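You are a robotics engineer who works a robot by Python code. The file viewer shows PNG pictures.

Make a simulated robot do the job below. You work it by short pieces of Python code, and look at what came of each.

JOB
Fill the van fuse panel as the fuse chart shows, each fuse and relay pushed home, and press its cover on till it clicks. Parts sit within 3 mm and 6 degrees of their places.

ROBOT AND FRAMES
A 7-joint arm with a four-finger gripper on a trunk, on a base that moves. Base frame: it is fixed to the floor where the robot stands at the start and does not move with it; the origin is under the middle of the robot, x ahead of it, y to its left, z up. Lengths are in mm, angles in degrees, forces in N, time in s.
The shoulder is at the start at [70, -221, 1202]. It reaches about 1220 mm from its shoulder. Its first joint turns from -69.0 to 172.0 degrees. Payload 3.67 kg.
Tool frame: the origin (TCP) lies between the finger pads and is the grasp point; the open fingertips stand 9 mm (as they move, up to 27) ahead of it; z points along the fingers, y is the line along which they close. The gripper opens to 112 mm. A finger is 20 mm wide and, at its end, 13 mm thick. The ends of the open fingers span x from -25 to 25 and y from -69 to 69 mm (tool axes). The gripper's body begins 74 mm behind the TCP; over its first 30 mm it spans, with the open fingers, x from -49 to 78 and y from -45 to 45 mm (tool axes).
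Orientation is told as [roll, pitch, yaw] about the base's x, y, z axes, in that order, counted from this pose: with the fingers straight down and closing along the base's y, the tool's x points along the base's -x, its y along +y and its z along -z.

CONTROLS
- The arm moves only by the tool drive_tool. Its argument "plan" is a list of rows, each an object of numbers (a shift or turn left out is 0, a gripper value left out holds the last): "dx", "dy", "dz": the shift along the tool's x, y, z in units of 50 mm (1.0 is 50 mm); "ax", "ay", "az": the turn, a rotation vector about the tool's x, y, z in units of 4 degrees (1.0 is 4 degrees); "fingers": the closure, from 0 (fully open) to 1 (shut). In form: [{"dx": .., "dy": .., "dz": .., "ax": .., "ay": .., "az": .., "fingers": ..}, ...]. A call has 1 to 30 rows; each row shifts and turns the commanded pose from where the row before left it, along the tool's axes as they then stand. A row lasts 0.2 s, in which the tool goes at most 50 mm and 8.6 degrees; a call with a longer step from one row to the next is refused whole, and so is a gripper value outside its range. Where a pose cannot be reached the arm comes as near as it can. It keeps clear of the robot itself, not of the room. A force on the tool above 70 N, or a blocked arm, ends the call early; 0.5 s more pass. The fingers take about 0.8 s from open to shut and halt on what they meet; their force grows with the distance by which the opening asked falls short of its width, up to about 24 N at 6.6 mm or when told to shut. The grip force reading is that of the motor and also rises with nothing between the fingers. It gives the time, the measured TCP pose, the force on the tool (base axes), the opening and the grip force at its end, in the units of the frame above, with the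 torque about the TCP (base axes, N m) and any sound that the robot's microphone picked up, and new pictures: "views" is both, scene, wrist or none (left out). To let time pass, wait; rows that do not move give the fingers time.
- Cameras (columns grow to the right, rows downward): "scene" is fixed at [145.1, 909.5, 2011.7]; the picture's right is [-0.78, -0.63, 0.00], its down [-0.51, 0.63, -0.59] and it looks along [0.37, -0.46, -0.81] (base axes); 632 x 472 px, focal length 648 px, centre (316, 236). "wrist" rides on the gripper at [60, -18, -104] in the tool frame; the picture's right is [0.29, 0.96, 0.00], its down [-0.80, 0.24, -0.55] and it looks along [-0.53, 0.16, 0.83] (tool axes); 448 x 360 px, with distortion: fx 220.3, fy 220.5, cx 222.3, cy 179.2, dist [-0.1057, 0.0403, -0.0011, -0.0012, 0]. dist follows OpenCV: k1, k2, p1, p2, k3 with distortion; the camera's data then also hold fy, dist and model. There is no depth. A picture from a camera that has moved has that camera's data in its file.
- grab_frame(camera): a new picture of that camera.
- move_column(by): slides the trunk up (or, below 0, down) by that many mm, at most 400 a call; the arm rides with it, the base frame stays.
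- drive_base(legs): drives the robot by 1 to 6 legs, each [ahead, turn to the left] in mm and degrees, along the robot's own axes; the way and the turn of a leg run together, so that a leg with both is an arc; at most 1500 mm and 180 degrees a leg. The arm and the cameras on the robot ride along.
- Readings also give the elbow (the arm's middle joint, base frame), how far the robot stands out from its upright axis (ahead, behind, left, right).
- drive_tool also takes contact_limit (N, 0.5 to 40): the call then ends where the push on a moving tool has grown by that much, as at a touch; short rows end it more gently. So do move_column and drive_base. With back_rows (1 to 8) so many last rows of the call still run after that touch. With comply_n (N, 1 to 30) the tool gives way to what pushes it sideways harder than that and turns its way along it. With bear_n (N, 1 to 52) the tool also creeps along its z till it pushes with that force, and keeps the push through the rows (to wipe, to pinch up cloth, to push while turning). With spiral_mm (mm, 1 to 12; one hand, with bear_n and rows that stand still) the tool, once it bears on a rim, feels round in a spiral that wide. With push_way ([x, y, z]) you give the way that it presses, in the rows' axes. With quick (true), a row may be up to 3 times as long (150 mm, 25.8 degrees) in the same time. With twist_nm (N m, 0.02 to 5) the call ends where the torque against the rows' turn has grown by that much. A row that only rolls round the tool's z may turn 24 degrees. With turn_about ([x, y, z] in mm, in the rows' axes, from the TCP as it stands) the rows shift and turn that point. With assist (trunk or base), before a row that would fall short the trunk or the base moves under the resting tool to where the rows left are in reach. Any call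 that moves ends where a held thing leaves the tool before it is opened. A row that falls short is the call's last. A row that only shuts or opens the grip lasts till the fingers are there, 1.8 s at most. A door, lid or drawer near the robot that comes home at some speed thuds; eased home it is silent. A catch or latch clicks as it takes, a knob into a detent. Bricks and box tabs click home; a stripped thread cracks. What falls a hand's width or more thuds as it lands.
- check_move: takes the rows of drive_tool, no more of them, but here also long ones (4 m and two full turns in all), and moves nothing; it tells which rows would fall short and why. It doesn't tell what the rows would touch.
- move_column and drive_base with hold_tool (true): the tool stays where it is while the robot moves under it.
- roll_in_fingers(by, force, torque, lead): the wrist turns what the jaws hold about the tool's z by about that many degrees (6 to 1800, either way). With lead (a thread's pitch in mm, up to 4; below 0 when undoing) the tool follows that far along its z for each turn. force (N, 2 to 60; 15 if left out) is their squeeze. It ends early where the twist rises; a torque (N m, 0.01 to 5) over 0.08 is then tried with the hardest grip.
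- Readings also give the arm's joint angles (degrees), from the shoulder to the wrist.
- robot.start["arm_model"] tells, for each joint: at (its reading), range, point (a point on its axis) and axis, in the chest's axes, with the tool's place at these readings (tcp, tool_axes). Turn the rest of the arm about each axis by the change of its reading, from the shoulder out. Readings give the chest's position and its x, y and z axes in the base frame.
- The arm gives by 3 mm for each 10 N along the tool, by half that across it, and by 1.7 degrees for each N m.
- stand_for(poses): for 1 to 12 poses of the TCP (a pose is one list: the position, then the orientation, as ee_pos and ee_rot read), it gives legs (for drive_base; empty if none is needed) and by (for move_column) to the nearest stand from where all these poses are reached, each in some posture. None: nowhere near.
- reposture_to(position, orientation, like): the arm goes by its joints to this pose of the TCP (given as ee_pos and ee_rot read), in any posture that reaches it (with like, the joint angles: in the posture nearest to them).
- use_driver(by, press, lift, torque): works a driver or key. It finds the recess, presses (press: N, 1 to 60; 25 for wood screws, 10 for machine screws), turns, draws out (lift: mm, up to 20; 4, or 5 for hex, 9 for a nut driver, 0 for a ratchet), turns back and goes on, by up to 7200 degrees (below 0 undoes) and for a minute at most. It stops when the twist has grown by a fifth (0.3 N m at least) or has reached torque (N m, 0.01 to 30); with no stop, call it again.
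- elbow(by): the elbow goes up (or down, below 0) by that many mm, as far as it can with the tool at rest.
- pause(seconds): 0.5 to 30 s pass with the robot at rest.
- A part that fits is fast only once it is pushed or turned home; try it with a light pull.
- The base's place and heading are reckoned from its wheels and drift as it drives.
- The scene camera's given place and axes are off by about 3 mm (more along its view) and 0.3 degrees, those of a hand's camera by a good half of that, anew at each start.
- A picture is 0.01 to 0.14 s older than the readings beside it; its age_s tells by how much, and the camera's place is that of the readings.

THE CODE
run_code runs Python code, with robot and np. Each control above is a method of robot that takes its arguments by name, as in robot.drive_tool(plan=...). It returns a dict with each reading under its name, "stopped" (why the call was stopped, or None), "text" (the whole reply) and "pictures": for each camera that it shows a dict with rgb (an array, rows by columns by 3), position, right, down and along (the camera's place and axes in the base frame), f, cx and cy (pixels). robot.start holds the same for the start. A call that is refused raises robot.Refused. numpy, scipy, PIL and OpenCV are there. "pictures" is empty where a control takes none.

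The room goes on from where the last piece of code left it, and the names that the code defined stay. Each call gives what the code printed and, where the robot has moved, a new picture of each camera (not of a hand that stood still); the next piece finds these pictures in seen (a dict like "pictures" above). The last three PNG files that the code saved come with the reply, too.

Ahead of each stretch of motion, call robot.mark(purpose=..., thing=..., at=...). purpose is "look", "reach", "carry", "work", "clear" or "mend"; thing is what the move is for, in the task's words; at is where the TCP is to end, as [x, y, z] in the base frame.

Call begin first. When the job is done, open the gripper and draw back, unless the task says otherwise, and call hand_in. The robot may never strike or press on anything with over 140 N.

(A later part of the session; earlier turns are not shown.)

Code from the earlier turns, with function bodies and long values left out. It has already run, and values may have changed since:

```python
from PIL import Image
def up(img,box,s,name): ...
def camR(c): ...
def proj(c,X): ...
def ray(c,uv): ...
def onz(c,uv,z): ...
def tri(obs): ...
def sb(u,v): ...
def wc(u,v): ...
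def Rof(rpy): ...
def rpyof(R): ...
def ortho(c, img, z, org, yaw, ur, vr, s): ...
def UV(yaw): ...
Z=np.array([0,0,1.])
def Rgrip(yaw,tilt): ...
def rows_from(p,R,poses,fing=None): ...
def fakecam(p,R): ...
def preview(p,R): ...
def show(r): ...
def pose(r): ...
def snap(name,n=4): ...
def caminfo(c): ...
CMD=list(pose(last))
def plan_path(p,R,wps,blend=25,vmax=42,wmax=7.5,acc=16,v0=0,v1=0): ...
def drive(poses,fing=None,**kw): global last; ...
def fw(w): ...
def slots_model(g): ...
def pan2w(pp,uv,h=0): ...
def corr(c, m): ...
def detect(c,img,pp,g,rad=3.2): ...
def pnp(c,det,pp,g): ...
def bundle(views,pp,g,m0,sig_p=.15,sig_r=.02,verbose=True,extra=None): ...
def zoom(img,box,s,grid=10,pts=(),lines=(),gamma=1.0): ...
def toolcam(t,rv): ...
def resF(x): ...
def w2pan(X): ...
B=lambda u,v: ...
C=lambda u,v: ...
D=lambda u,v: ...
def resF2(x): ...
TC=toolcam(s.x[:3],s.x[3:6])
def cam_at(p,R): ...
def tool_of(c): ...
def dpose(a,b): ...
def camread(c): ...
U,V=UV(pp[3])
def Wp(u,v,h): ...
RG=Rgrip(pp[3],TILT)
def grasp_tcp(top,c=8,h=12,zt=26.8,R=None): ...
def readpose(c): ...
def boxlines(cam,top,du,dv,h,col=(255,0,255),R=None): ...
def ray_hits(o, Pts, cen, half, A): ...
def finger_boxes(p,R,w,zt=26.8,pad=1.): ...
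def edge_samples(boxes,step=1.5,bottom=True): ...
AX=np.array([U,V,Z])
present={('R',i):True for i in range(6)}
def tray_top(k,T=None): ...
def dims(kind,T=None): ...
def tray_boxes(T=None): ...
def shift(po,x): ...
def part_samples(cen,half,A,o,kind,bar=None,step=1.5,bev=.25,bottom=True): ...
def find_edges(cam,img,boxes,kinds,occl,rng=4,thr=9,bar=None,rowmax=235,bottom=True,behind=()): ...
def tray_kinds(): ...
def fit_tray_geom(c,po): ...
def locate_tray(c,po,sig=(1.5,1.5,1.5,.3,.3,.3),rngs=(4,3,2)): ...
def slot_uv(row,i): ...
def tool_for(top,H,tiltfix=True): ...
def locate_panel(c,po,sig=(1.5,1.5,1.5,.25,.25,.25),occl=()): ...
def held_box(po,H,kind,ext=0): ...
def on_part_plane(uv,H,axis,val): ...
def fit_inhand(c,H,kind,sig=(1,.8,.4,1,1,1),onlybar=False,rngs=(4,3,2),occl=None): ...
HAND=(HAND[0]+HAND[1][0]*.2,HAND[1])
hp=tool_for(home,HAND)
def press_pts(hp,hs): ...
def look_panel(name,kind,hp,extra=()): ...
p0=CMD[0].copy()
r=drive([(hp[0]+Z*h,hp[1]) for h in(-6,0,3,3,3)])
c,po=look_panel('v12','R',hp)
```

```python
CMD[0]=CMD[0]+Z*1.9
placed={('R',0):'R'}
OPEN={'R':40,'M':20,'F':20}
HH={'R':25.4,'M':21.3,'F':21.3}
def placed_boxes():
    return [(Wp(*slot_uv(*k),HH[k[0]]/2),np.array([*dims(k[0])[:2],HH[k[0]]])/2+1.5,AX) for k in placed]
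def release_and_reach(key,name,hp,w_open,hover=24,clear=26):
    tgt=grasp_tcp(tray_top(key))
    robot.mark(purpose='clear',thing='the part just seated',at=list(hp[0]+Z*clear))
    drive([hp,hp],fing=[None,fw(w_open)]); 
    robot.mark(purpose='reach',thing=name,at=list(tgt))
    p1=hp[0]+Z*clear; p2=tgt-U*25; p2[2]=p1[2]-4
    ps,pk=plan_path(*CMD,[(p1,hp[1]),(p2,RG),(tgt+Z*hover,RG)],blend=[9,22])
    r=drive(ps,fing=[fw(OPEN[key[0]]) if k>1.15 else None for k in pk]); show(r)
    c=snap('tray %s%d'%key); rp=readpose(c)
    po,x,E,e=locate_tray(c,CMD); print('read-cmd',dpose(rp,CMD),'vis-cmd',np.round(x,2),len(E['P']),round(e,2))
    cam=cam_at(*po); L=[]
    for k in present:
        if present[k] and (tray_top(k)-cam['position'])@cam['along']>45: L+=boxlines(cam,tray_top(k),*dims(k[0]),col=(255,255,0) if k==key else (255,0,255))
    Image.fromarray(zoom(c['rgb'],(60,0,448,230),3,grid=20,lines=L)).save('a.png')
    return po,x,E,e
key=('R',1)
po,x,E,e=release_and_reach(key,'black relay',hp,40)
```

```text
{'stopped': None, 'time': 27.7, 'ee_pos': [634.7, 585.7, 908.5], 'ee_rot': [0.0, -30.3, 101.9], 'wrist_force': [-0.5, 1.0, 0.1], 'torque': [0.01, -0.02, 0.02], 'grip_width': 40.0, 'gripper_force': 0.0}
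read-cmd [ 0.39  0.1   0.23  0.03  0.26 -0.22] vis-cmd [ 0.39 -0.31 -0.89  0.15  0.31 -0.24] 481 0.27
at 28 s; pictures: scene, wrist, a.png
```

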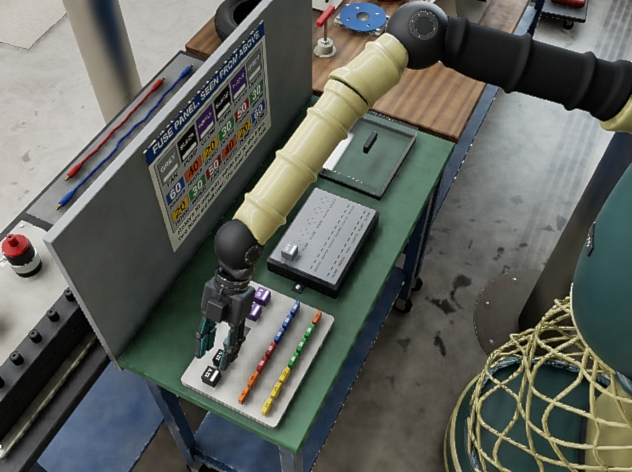

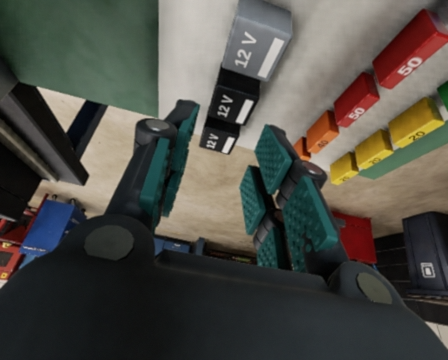

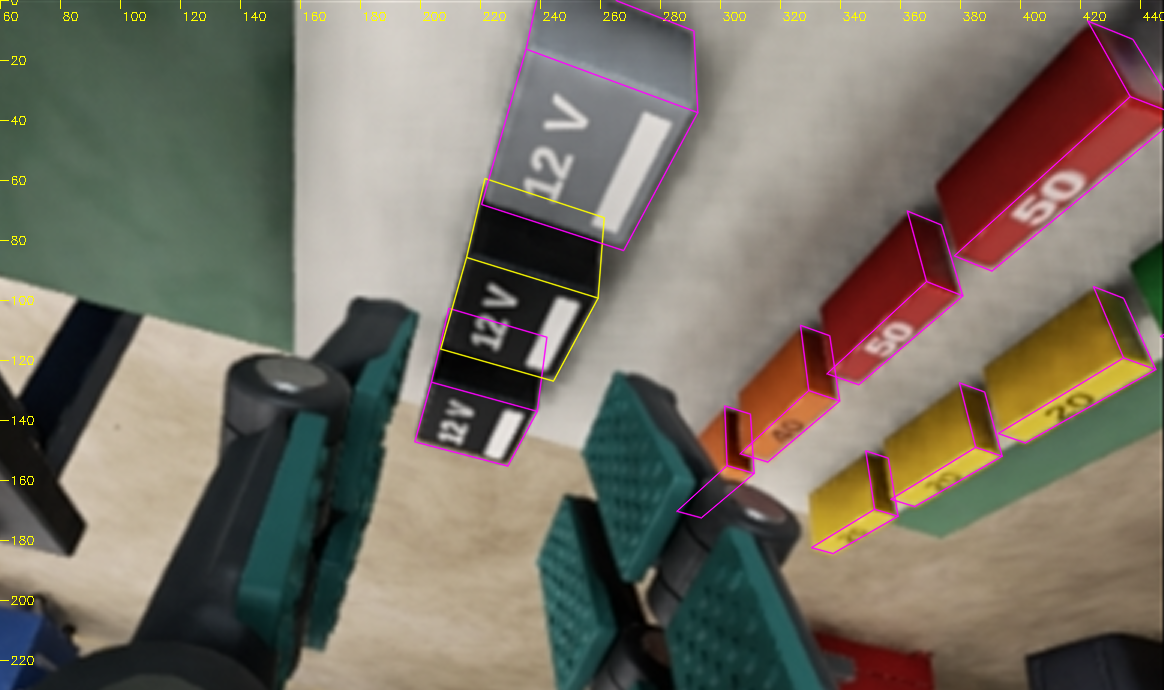

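```python
PIN={'R':11.,'M':13.,'F':13.}
def grasp(key,po):
    global HAND
    CMD[:]=po; tgt=grasp_tcp(tray_top(key))
    ps,_=plan_path(*CMD,[(tgt,RG)],vmax=5,acc=5)
    r=drive(ps,contact_limit=8)
    if r['stopped']: print(r['text']); raise RuntimeError('touch on the way down')
    r=drive([tuple(CMD)],fing=[fw(14) if key[0]=='R' else 1.]); show(r)
    c=snap('grip %s%d'%key)
    po,x,E,e=locate_tray(c,CMD,sig=(1,1,1,.25,.25,.25)); print('grip vis-cmd',np.round(x,2),len(E['P']),round(e,2),'read-cmd',dpose(readpose(c),CMD))
    CMD[:]=po
    t=po[1].T@(tray_top(key)-po[0]); print('top in tool',np.round(t,2)); t[1]=0
    HAND=(t,AX@po[1]); present[key]=False
    wd=r['grip_width']; assert abs(wd-(28.2 if key[0]=='R' else 9))<1.6, 'odd width'
    return c
def carry(kind,dest,name,hover=20):
    home=Wp(*slot_uv(*dest),HH[kind]); hp=tool_for(home,HAND); hov=(hp[0]+Z*hover,hp[1])
    robot.mark(purpose='carry',thing=name,at=list(hp[0]))
    inway=[k for k in placed if k[0]==dest[0] and k[1]<dest[1]]
    hi=hp[0][2]+PIN[kind]+(HH[kind]+8 if inway else 16)
    p1=CMD[0]+Z*30; p1b=CMD[0]-U*25; p1b[2]=hi
    p2=hov[0]+U*(2 if inway else 12); p2[2]=hi
    far=(CMD[0]-hov[0])@U
    wps=[(p1,CMD[1]),(p1b,hp[1]),(p2,hp[1]),hov]; bl=[10,18,14]
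    if inway:
        # stay clear of the seated parts of this row; reach the row's line before the panel
        pass
    ps,pk=plan_path(*CMD,wps,blend=bl,acc=13)
    r=drive(ps); show(r)
    if r['stopped']: print(r['text']); raise RuntimeError('stopped')
    c=snap('hover %s%d'%dest)
    occ=finger_boxes(*CMD,c['w'],pad=3)+[held_box(CMD,HAND,kind,PIN[kind]+1)]+placed_boxes()
    po,x,det,e,sd=locate_panel(c,CMD,occl=occ); print('hover vis-cmd',np.round(x,2),len(det),round(e,2),np.round(sd,2),'read-cmd',dpose(readpose(c),CMD))
    H2,xh,E,eh=fit_inhand(c,HAND,kind,onlybar=(kind=='R'),sig=(1,.6,.4,.6,.6,.6)); print('in hand',np.round(xh,2),round(eh,2))
    Image.fromarray(zoom(c['rgb'],(60,0,448,230),3,grid=20,pts=det.values())).save('a.png')
    Image.fromarray(zoom(c['rgb'],(185,50,280,165),8,gamma=.8,lines=boxlines(TC,HAND[0],*dims(kind),R=HAND[1]))).save('b.png')
    return po,H2,xh,len(det),e
grasp(key,po); dest=('R',1)
po,H2,xh,n,e=carry('R',dest,'black relay to the PUMP socket')
```

```text
{'stopped': None, 'time': 29.9, 'ee_pos': [635.0, 586.2, 884.6], 'ee_rot': [-0.2, -30.1, 102.3], 'wrist_force': [0.8, -0.1, 1.1], 'torque': [-0.03, -0.03, 0.0], 'grip_width': 28.1, 'gripper_force': 24.3}
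grip vis-cmd [-0.63 -0.53 -0.22 -0.03 -0.01  0.05] 362 0.43 read-cmd [ 0.47  1.43  0.18 -0.18 -0.01  0.07]
top in tool [11.42 -0.52 20.53]
{'stopped': None, 'time': 32.7, 'ee_pos': [693.8, 288.5, 936.7], 'ee_rot': [-0.1, -30.1, 102.3], 'wrist_force': [0.6, -0.2, -0.5], 'torque': [-0.03, -0.02, -0.02], 'grip_width': 28.1, 'gripper_force': 23.8}
hover vis-cmd [ 1.68  1.87  3.57 -0.11 -0.05  0.03] 15 0.16 [0.25 0.17 0.3  0.15 0.16 0.08] read-cmd [ 1.89  2.76  3.23 -0.05  0.05  0.07]
in hand [ 0.01 -0.11 -0.09 -0.05 -0.32  0.34] 0.14
at 33 s; pictures: scene, wrist, a.png, b.png
```

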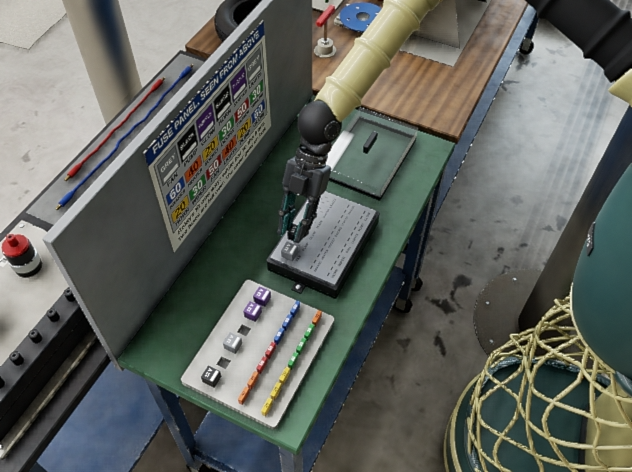

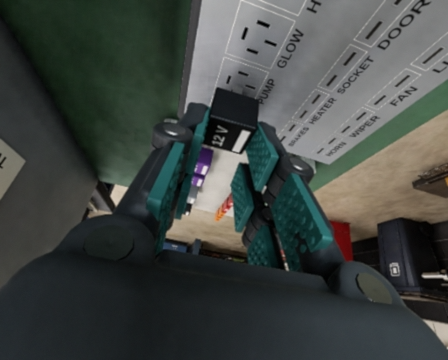

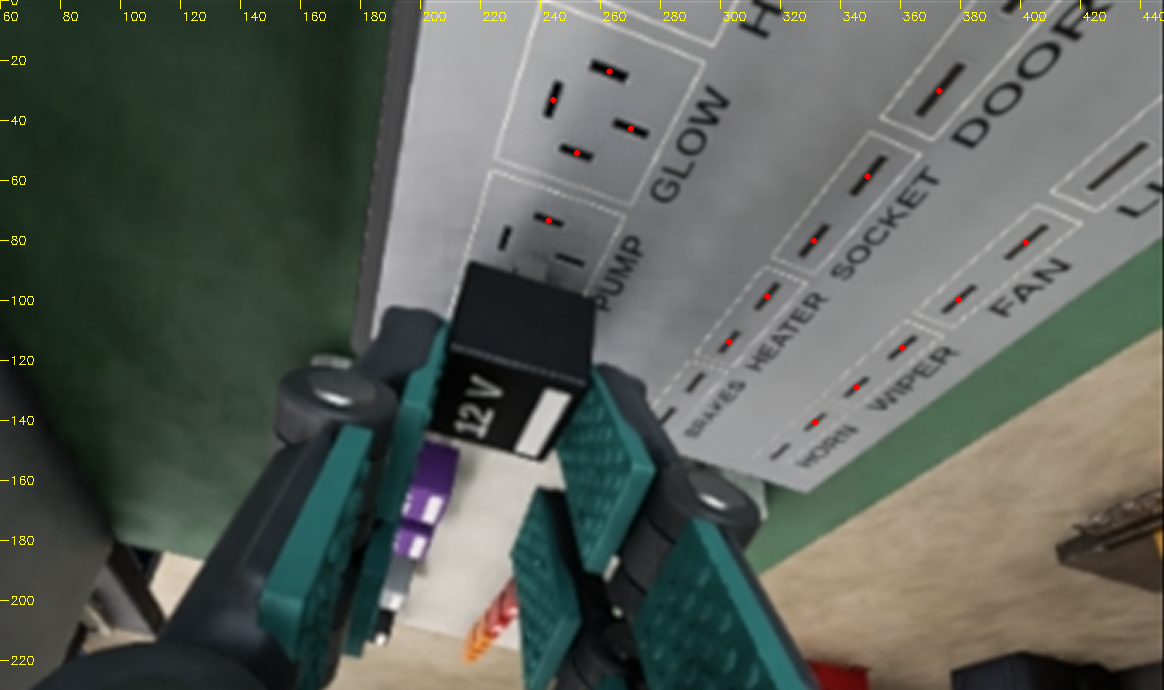

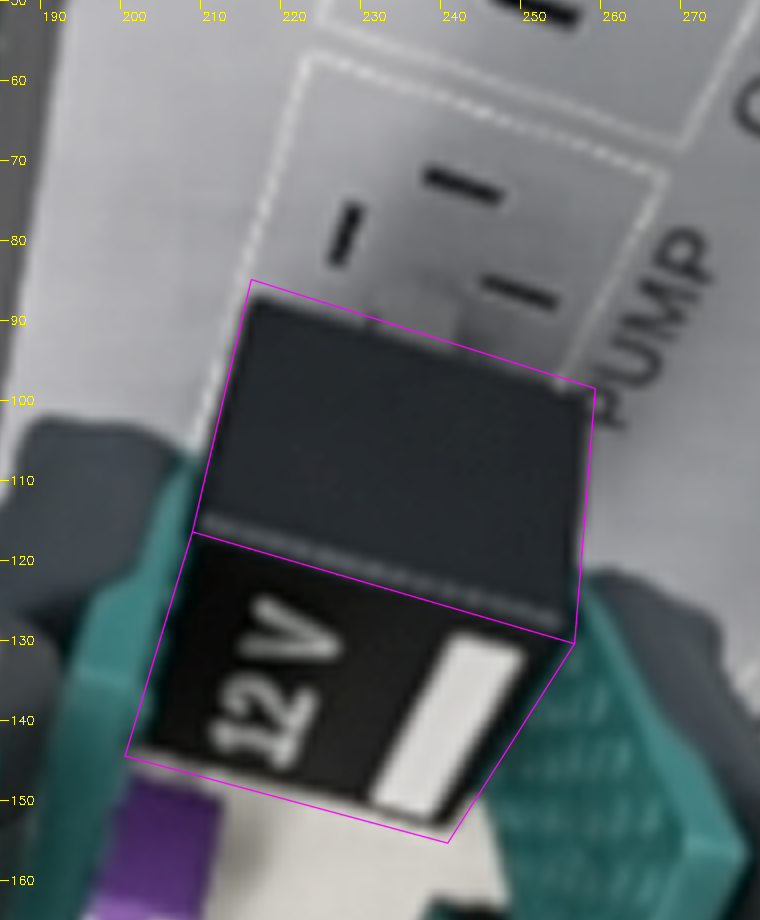

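```python
def enter(kind,dest,po,h_end=7.,h_top=13.5):
    CMD[:]=po
    hp=tool_for(Wp(*slot_uv(*dest),HH[kind]),HAND)
    robot.mark(purpose='work',thing='push the %s home'%('relay' if kind=='R' else 'fuse'),at=list(hp[0]))
    h0=po[0][2]-hp[0][2]
    hs=[(h0+h_top)/2+1,h_top+1]+list(np.linspace(h_top,h_end,4))
    r=drive([(hp[0]+Z*h,hp[1]) for h in hs],contact_limit=6); show(r)
    c,p2=look_panel('enter',kind,hp,placed_boxes())
    return hp,p2,r
HAND=(HAND[0]+HAND[1][0]*xh[0]+HAND[1][1]*xh[1],HAND[1])
hp,p2,r=enter('R',dest,po)
```

```text
{'stopped': None, 'time': 34.3, 'ee_pos': [692.6, 285.4, 920.9], 'ee_rot': [-0.4, -30.3, 102.4], 'wrist_force': [0.2, 2.5, 5.6], 'torque': [0.15, -0.07, 0.01], 'grip_width': 28.1, 'gripper_force': 24.1}
read-home [-0.46  0.42  7.03 -0.27  0.31  0.04] vis-home [-0.02 -0.21  6.82 -0.34  0.19 -0.01] 13 0.21
at 34 s; pictures: scene, wrist
```

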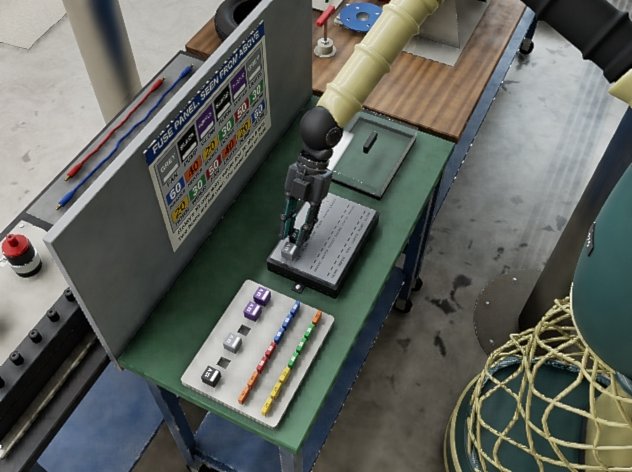

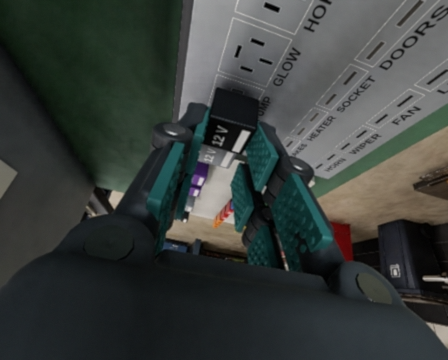

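```python
KZ=.43
def force(r):
    f=np.array(r.get('mean force',r['wrist_force'])); return AX@f
def press(kind,dest,hp,p2,r,Fp=27.):
    f=force(r); h=p2[0][2]-hp[0][2]
    lat=(U*f[0]+V*f[1])*.2
    D=h+(Fp-f[2])*KZ; p0=CMD[0].copy(); R=CMD[1]
    n=int(np.ceil(D/3.5)); pts=[(p0+lat*min(1,(k+1)/2)-Z*D*(k+1)/n,R) for k in range(n)]
    r=drive(pts+[pts[-1]]*2); heard=[l for l in r['text'].split('\n') if 'heard' in l]; f=force(r)
    print('press F(u,v,z)',np.round(f,1),heard,r['stopped'],r['grip_width'])
    c,p3=look_panel('pressed',kind,hp,placed_boxes())
    return r,f,heard,p3
def pull(kind,dest,hp,f,Fl=6.):
    robot.mark(purpose='work',thing='light pull on the %s'%('relay' if kind=='R' else 'fuse'),at=list(hp[0]))
    D=(f[2]+Fl)*KZ; p0=CMD[0].copy(); R=CMD[1]
    pts=[(p0+Z*D*k,R) for k in(.45,.85,1,1,1)]
    r=drive(pts); f=force(r); print('pull F',np.round(f,1),[l for l in r['text'].split('\n') if 'heard' in l],r['stopped'])
    c,p3=look_panel('pulled',kind,hp,placed_boxes())
    H2,xh,E,eh=fit_inhand(c,HAND,kind,onlybar=(kind=='R'),sig=(1,.6,.4,.6,.6,.6)); print('in hand',np.round(xh,2),round(eh,2))
    Image.fromarray(zoom(c['rgb'],(185,50,280,165),8,gamma=.8,lines=boxlines(TC,HAND[0],*dims(kind),R=HAND[1]))).save('c.png')
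    # the command with no load lies where the tool is now
    ok=f[2]<-2.5 and abs(p3[0][2]-hp[0][2])<1.3
    CMD[0]=p3[0]-Z*f[2]*KZ-(U*f[0]+V*f[1])*.2; CMD[1]=p3[1]
    return ok,p3
r,f,heard,p3=press('R',dest,hp,p2,r)
if heard: ok,p3=pull('R',dest,hp,f); print(ok)
```

```text
press F(u,v,z) [ 1.5 -2.  22.6] ['heard: snap'] None 28.1
read-home [ 0.69 -0.01 -1.39 -0.35  0.15  0.01] vis-home [-0.14 -0.07 -0.31 -0.59  0.11 -0.16] 11 0.45
pull F [ 2.4 -1.2 -2.9] [] None
read-home [ 0.19 -0.55 -0.7  -0.08  0.07  0.1 ] vis-home [-0.11  0.15 -0.16 -0.37  0.01 -0.12] 11 0.53
in hand [ 0.14  0.02  0.   -0.01  0.02  0.22] 0.07
True
at 37 s; pictures: scene, wrist, c.png
```

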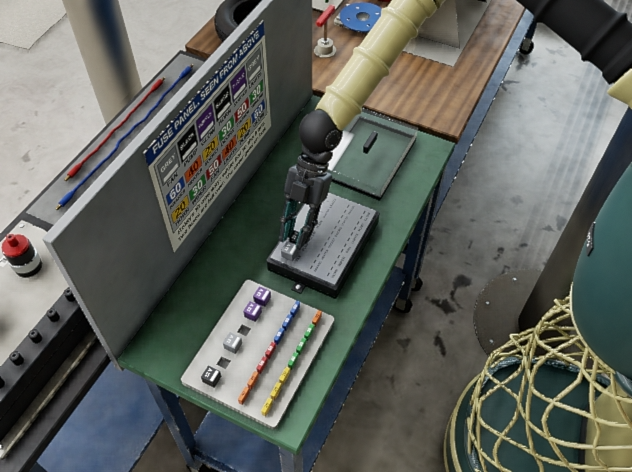

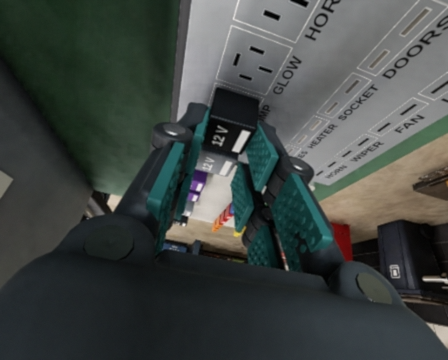

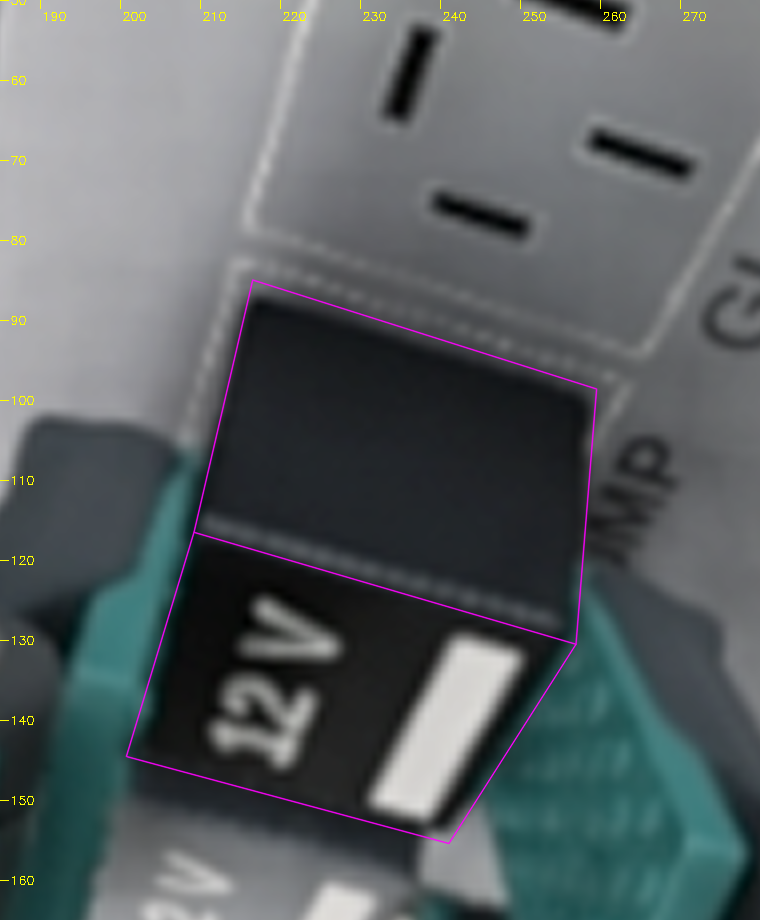

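```python
KZ=.48
placed[dest]='R'
key=('R',4); dest=('R',2)
po,x,E,e=release_and_reach(key,'purple relay',p3,40)
assert np.abs(x[:3]).max()<4 and e<.7
grasp(key,po)
po,H2,xh,n,e=carry('R',dest,'purple relay to the GLOW socket')
```

```text
{'stopped': None, 'time': 40.3, 'ee_pos': [659.8, 469.0, 905.0], 'ee_rot': [0.4, -29.9, 101.9], 'wrist_force': [0.2, 0.3, -0.2], 'torque': [0.03, -0.03, -0.01], 'grip_width': 40.1, 'gripper_force': 0.1}
read-cmd [ 1.21  0.17 -2.65  0.36 -0.12  0.04] vis-cmd [ 1.06 -1.62 -3.77  0.53 -0.29  0.13] 618 0.26
{'stopped': None, 'time': 42.4, 'ee_pos': [661.0, 466.0, 885.2], 'ee_rot': [0.1, -30.2, 102.2], 'wrist_force': [0.3, -0.6, -0.1], 'torque': [-0.01, 0.02, 0.01], 'grip_width': 28.0, 'gripper_force': 24.0}
grip vis-cmd [-1.01 -1.28  1.11  0.21  0.05  0.08] 474 0.47 read-cmd [-1.29  0.2   1.1   0.01  0.18  0.17]
top in tool [11.77 -1.37 21.86]
{'stopped': None, 'time': 44.9, 'ee_pos': [699.9, 252.6, 934.5], 'ee_rot': [0.0, -30.2, 102.2], 'wrist_force': [-0.8, -0.8, -0.4], 'torque': [0.02, -0.01, -0.02], 'grip_width': 28.0, 'gripper_force': 24.2}
hover vis-cmd [ 0.03  1.41 -0.7  -0.21 -0.08  0.02] 14 0.14 [0.25 0.17 0.34 0.16 0.16 0.08] read-cmd [-0.19  1.17  0.2  -0.22  0.09  0.03]
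in hand [ 0.1  -0.   -0.12 -0.13 -0.46 -0.22] 0.18
at 45 s; pictures: scene, wrist, a.png, b.png
```

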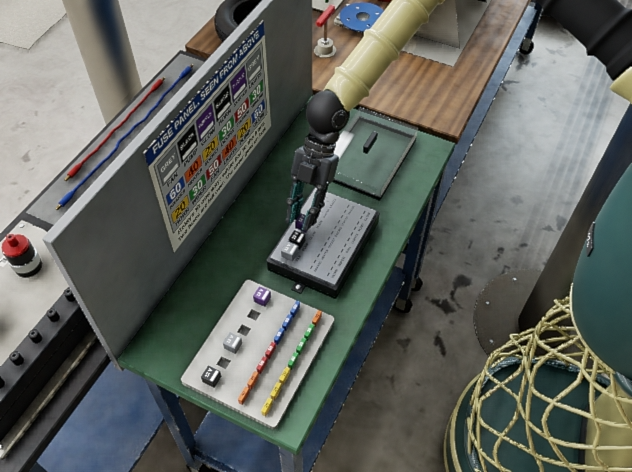

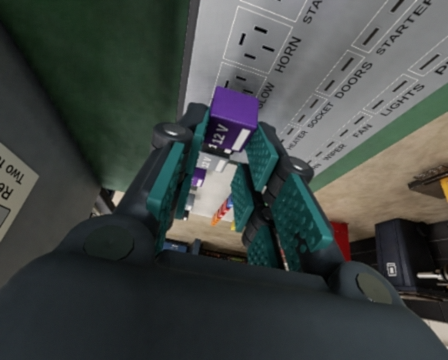

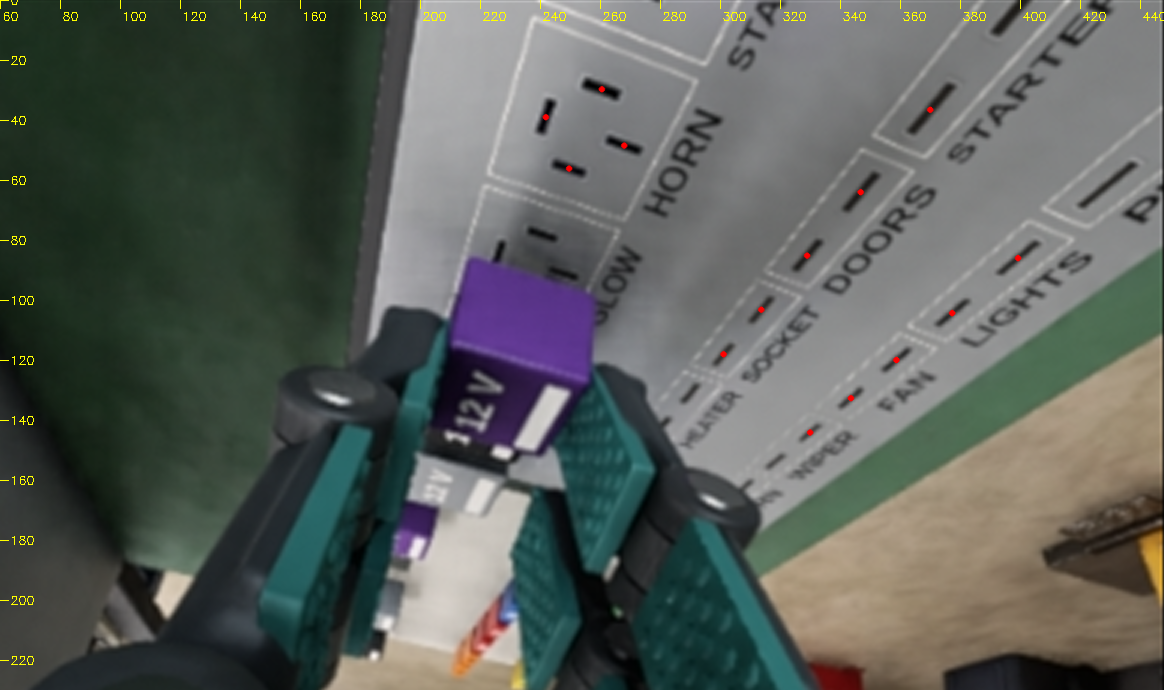

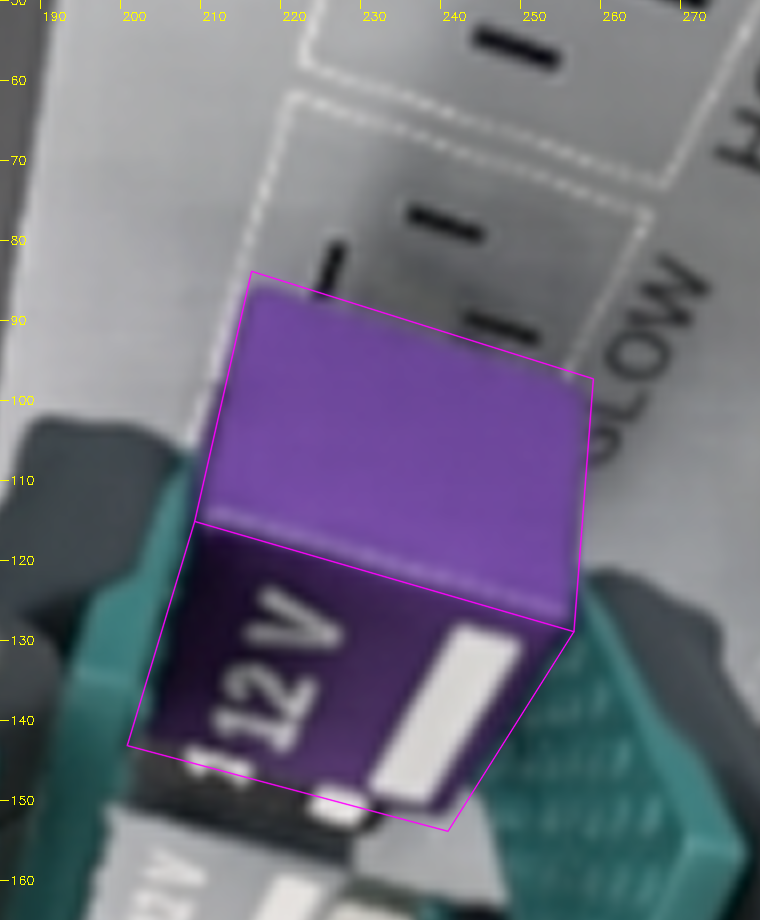

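```python
def seat(kind,dest,po,xh,Fp=26.,h_end=7.5,h_top=13.5):
    global HAND
    HAND=(HAND[0]+HAND[1][0]*xh[0]+HAND[1][1]*xh[1],HAND[1])
    hp,p2,r=enter(kind,dest,po,h_end,h_top)
    h=p2[0][2]-hp[0][2]
    if r['stopped']: CMD[:]=p2
    if h>PIN[kind]-1.8 and force(r)[2]>2.5: print('NOT IN',h); return False,hp,p2
    r,f,heard,p3=press(kind,dest,hp,p2,r,Fp)
    if not heard or p3[0][2]-hp[0][2]>1.3: print('NO SNAP'); return False,hp,p3
    ok,p3=pull(kind,dest,hp,f)
    if ok: placed[dest]=kind
    return ok,hp,p3
ok,hp,p3=seat('R',dest,po,xh); print(ok)
```

```text
{'stopped': None, 'time': 46.4, 'ee_pos': [698.0, 253.0, 923.4], 'ee_rot': [0.2, -30.2, 102.1], 'wrist_force': [-0.6, 0.0, -0.5], 'torque': [0.03, 0.08, -0.03], 'grip_width': 28.0, 'gripper_force': 23.9}
read-home [ 0.5  -1.12  9.23 -0.12  0.11  0.06] vis-home [ 0.04 -0.31  9.38 -0.19  0.02  0.04] 14 0.17
press F(u,v,z) [-0.4 -0.4 24. ] ['heard: snap'] None 28.0
read-home [ 0.28 -1.02 -0.59 -0.34  0.21 -0.06] vis-home [-0.41 -0.08  0.08 -0.57  0.24 -0.23] 13 0.23
pull F [ 0.2  3.  -9.4] [] None
read-home [-0.07 -0.57 -0.38 -0.31  0.03 -0.04] vis-home [-0.29 -0.06  0.13 -0.55  0.12 -0.15] 12 0.23
in hand [ 0.28 -0.   -0.03 -0.07 -0.18 -0.21] 0.12
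True
at 49 s; pictures: scene, wrist, c.png
```

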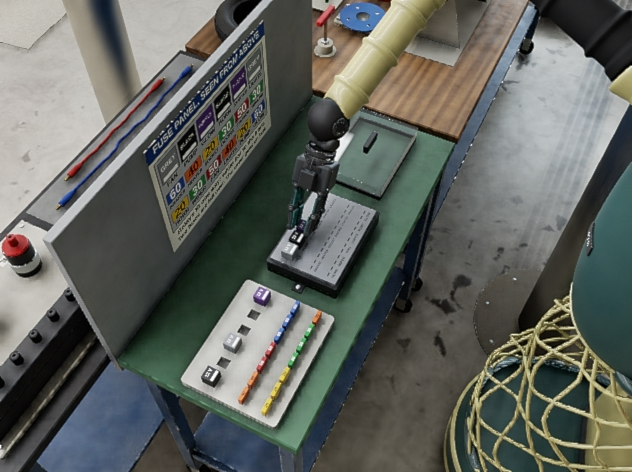

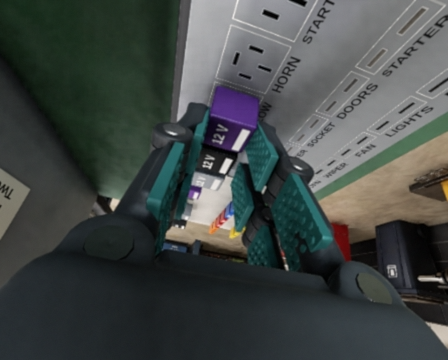

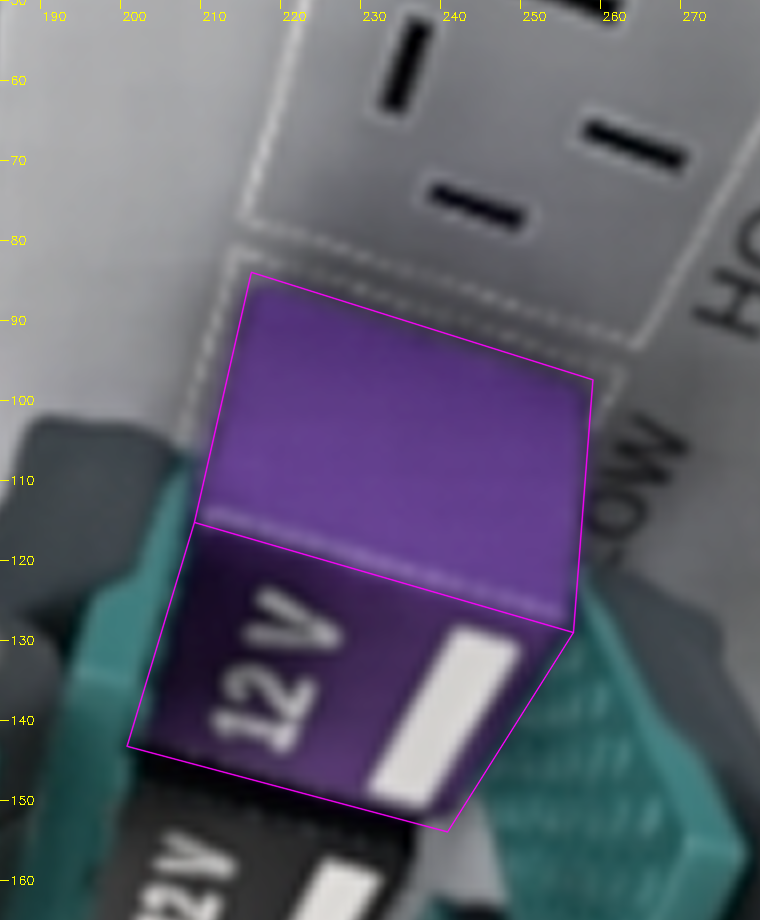

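```python
def clearance():
    q=HAND[1]@(np.array([-5,0,26.8])-HAND[0]); xax=HAND[1]@np.array([-1.,0,0])
    cq=HAND[1]@(np.array([25,0,26.8])-HAND[0])
    return round(float(q[2]+max(0,19.4-q[0])*xax[2]/xax[0]),1),np.round(cq[[0,2]],1)
def fetch(key,dest,name,sock,p3,wopen):
    po,x,E,e=release_and_reach(key,name,p3,wopen)
    assert np.abs(x[:3]).max()<5 and e<.7 and len(E['P'])>80
    grasp(key,po); cl=clearance(); print('finger A clearance, corner',cl); assert cl[0]>1.2
    return carry(key[0] if key[0]=='R' else 'M',dest,'%s to the %s socket'%(name,sock))
key=('R',0); dest=('R',3)
po,H2,xh,n,e=fetch(key,dest,'black relay','HORN',p3,40)
assert n>=6 and e<.4 and np.abs(xh[:2]).max()<1.2
ok,hp,p3=seat('R',dest,po,xh); print(ok)
```

```text
{'stopped': None, 'time': 53.3, 'ee_pos': [627.3, 625.1, 908.1], 'ee_rot': [0.7, -30.2, 102.1], 'wrist_force': [0.8, 0.1, 0.0], 'torque': [0.0, 0.03, 0.06], 'grip_width': 40.1, 'gripper_force': 0.1}
read-cmd [0.67 0.52 0.5  0.63 0.2  0.34] vis-cmd [ 0.17 -0.79 -0.69  0.67  0.3   0.21] 356 0.31
{'stopped': None, 'time': 55.7, 'ee_pos': [625.4, 623.6, 883.3], 'ee_rot': [-0.2, -29.9, 102.0], 'wrist_force': [0.0, -0.4, -0.1], 'torque': [0.0, -0.03, -0.02], 'grip_width': 27.8, 'gripper_force': 24.0}
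grip vis-cmd [-0.82 -0.15 -0.5  -0.04 -0.79 -0.36] 298 0.57 read-cmd [-0.53  0.19 -0.79 -0.11 -0.16 -0.21]
top in tool [10.83 -0.12 20.53]
finger A clearance, corner (3.7, array([ -9.3, -12.4]))
{'stopped': None, 'time': 59.3, 'ee_pos': [709.8, 218.9, 929.3], 'ee_rot': [-0.2, -29.9, 102.0], 'wrist_force': [-0.3, 0.6, -0.2], 'torque': [-0.02, 0.0, -0.01], 'grip_width': 27.8, 'gripper_force': 24.4}
hover vis-cmd [-0.63  4.17 -4.99 -0.04  0.4   0.1 ] 14 0.18 [0.27 0.16 0.33 0.15 0.2  0.08] read-cmd [-0.69  3.42 -5.01 -0.08  0.66  0.16]
in hand [ 0.47 -0.29  0.03  0.03 -0.59 -0.17] 0.17
{'stopped': None, 'time': 60.9, 'ee_pos': [705.0, 219.9, 921.5], 'ee_rot': [-0.7, -29.6, 102.3], 'wrist_force': [2.3, 0.1, 1.7], 'torque': [0.08, -0.16, -0.01], 'grip_width': 27.8, 'gripper_force': 23.1}
read-home [ 1.08 -1.68  8.09 -0.59  0.37  0.17] vis-home [ 1.27 -0.95  8.01 -0.61  0.26  0.11] 13 0.17
press F(u,v,z) [ 2.   1.7 23.5] ['heard: snap'] None 27.8
read-home [ 0.65 -0.38 -2.06 -0.42  0.78  0.17] vis-home [ 0.55 -0.55 -1.14 -0.67  0.74  0.01] 13 0.18
pull F [ 2.4  2.7 -7.3] [] None
read-home [ 0.98 -0.51 -1.88 -0.32  0.55  0.2 ] vis-home [ 0.69 -0.42 -1.01 -0.56  0.54  0.01] 13 0.18
in hand [ 0.35  0.02  0.07  0.04 -0.05 -0.23] 0.08
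True
at 64 s; pictures: scene, wrist, a.png, b.png, c.png
```

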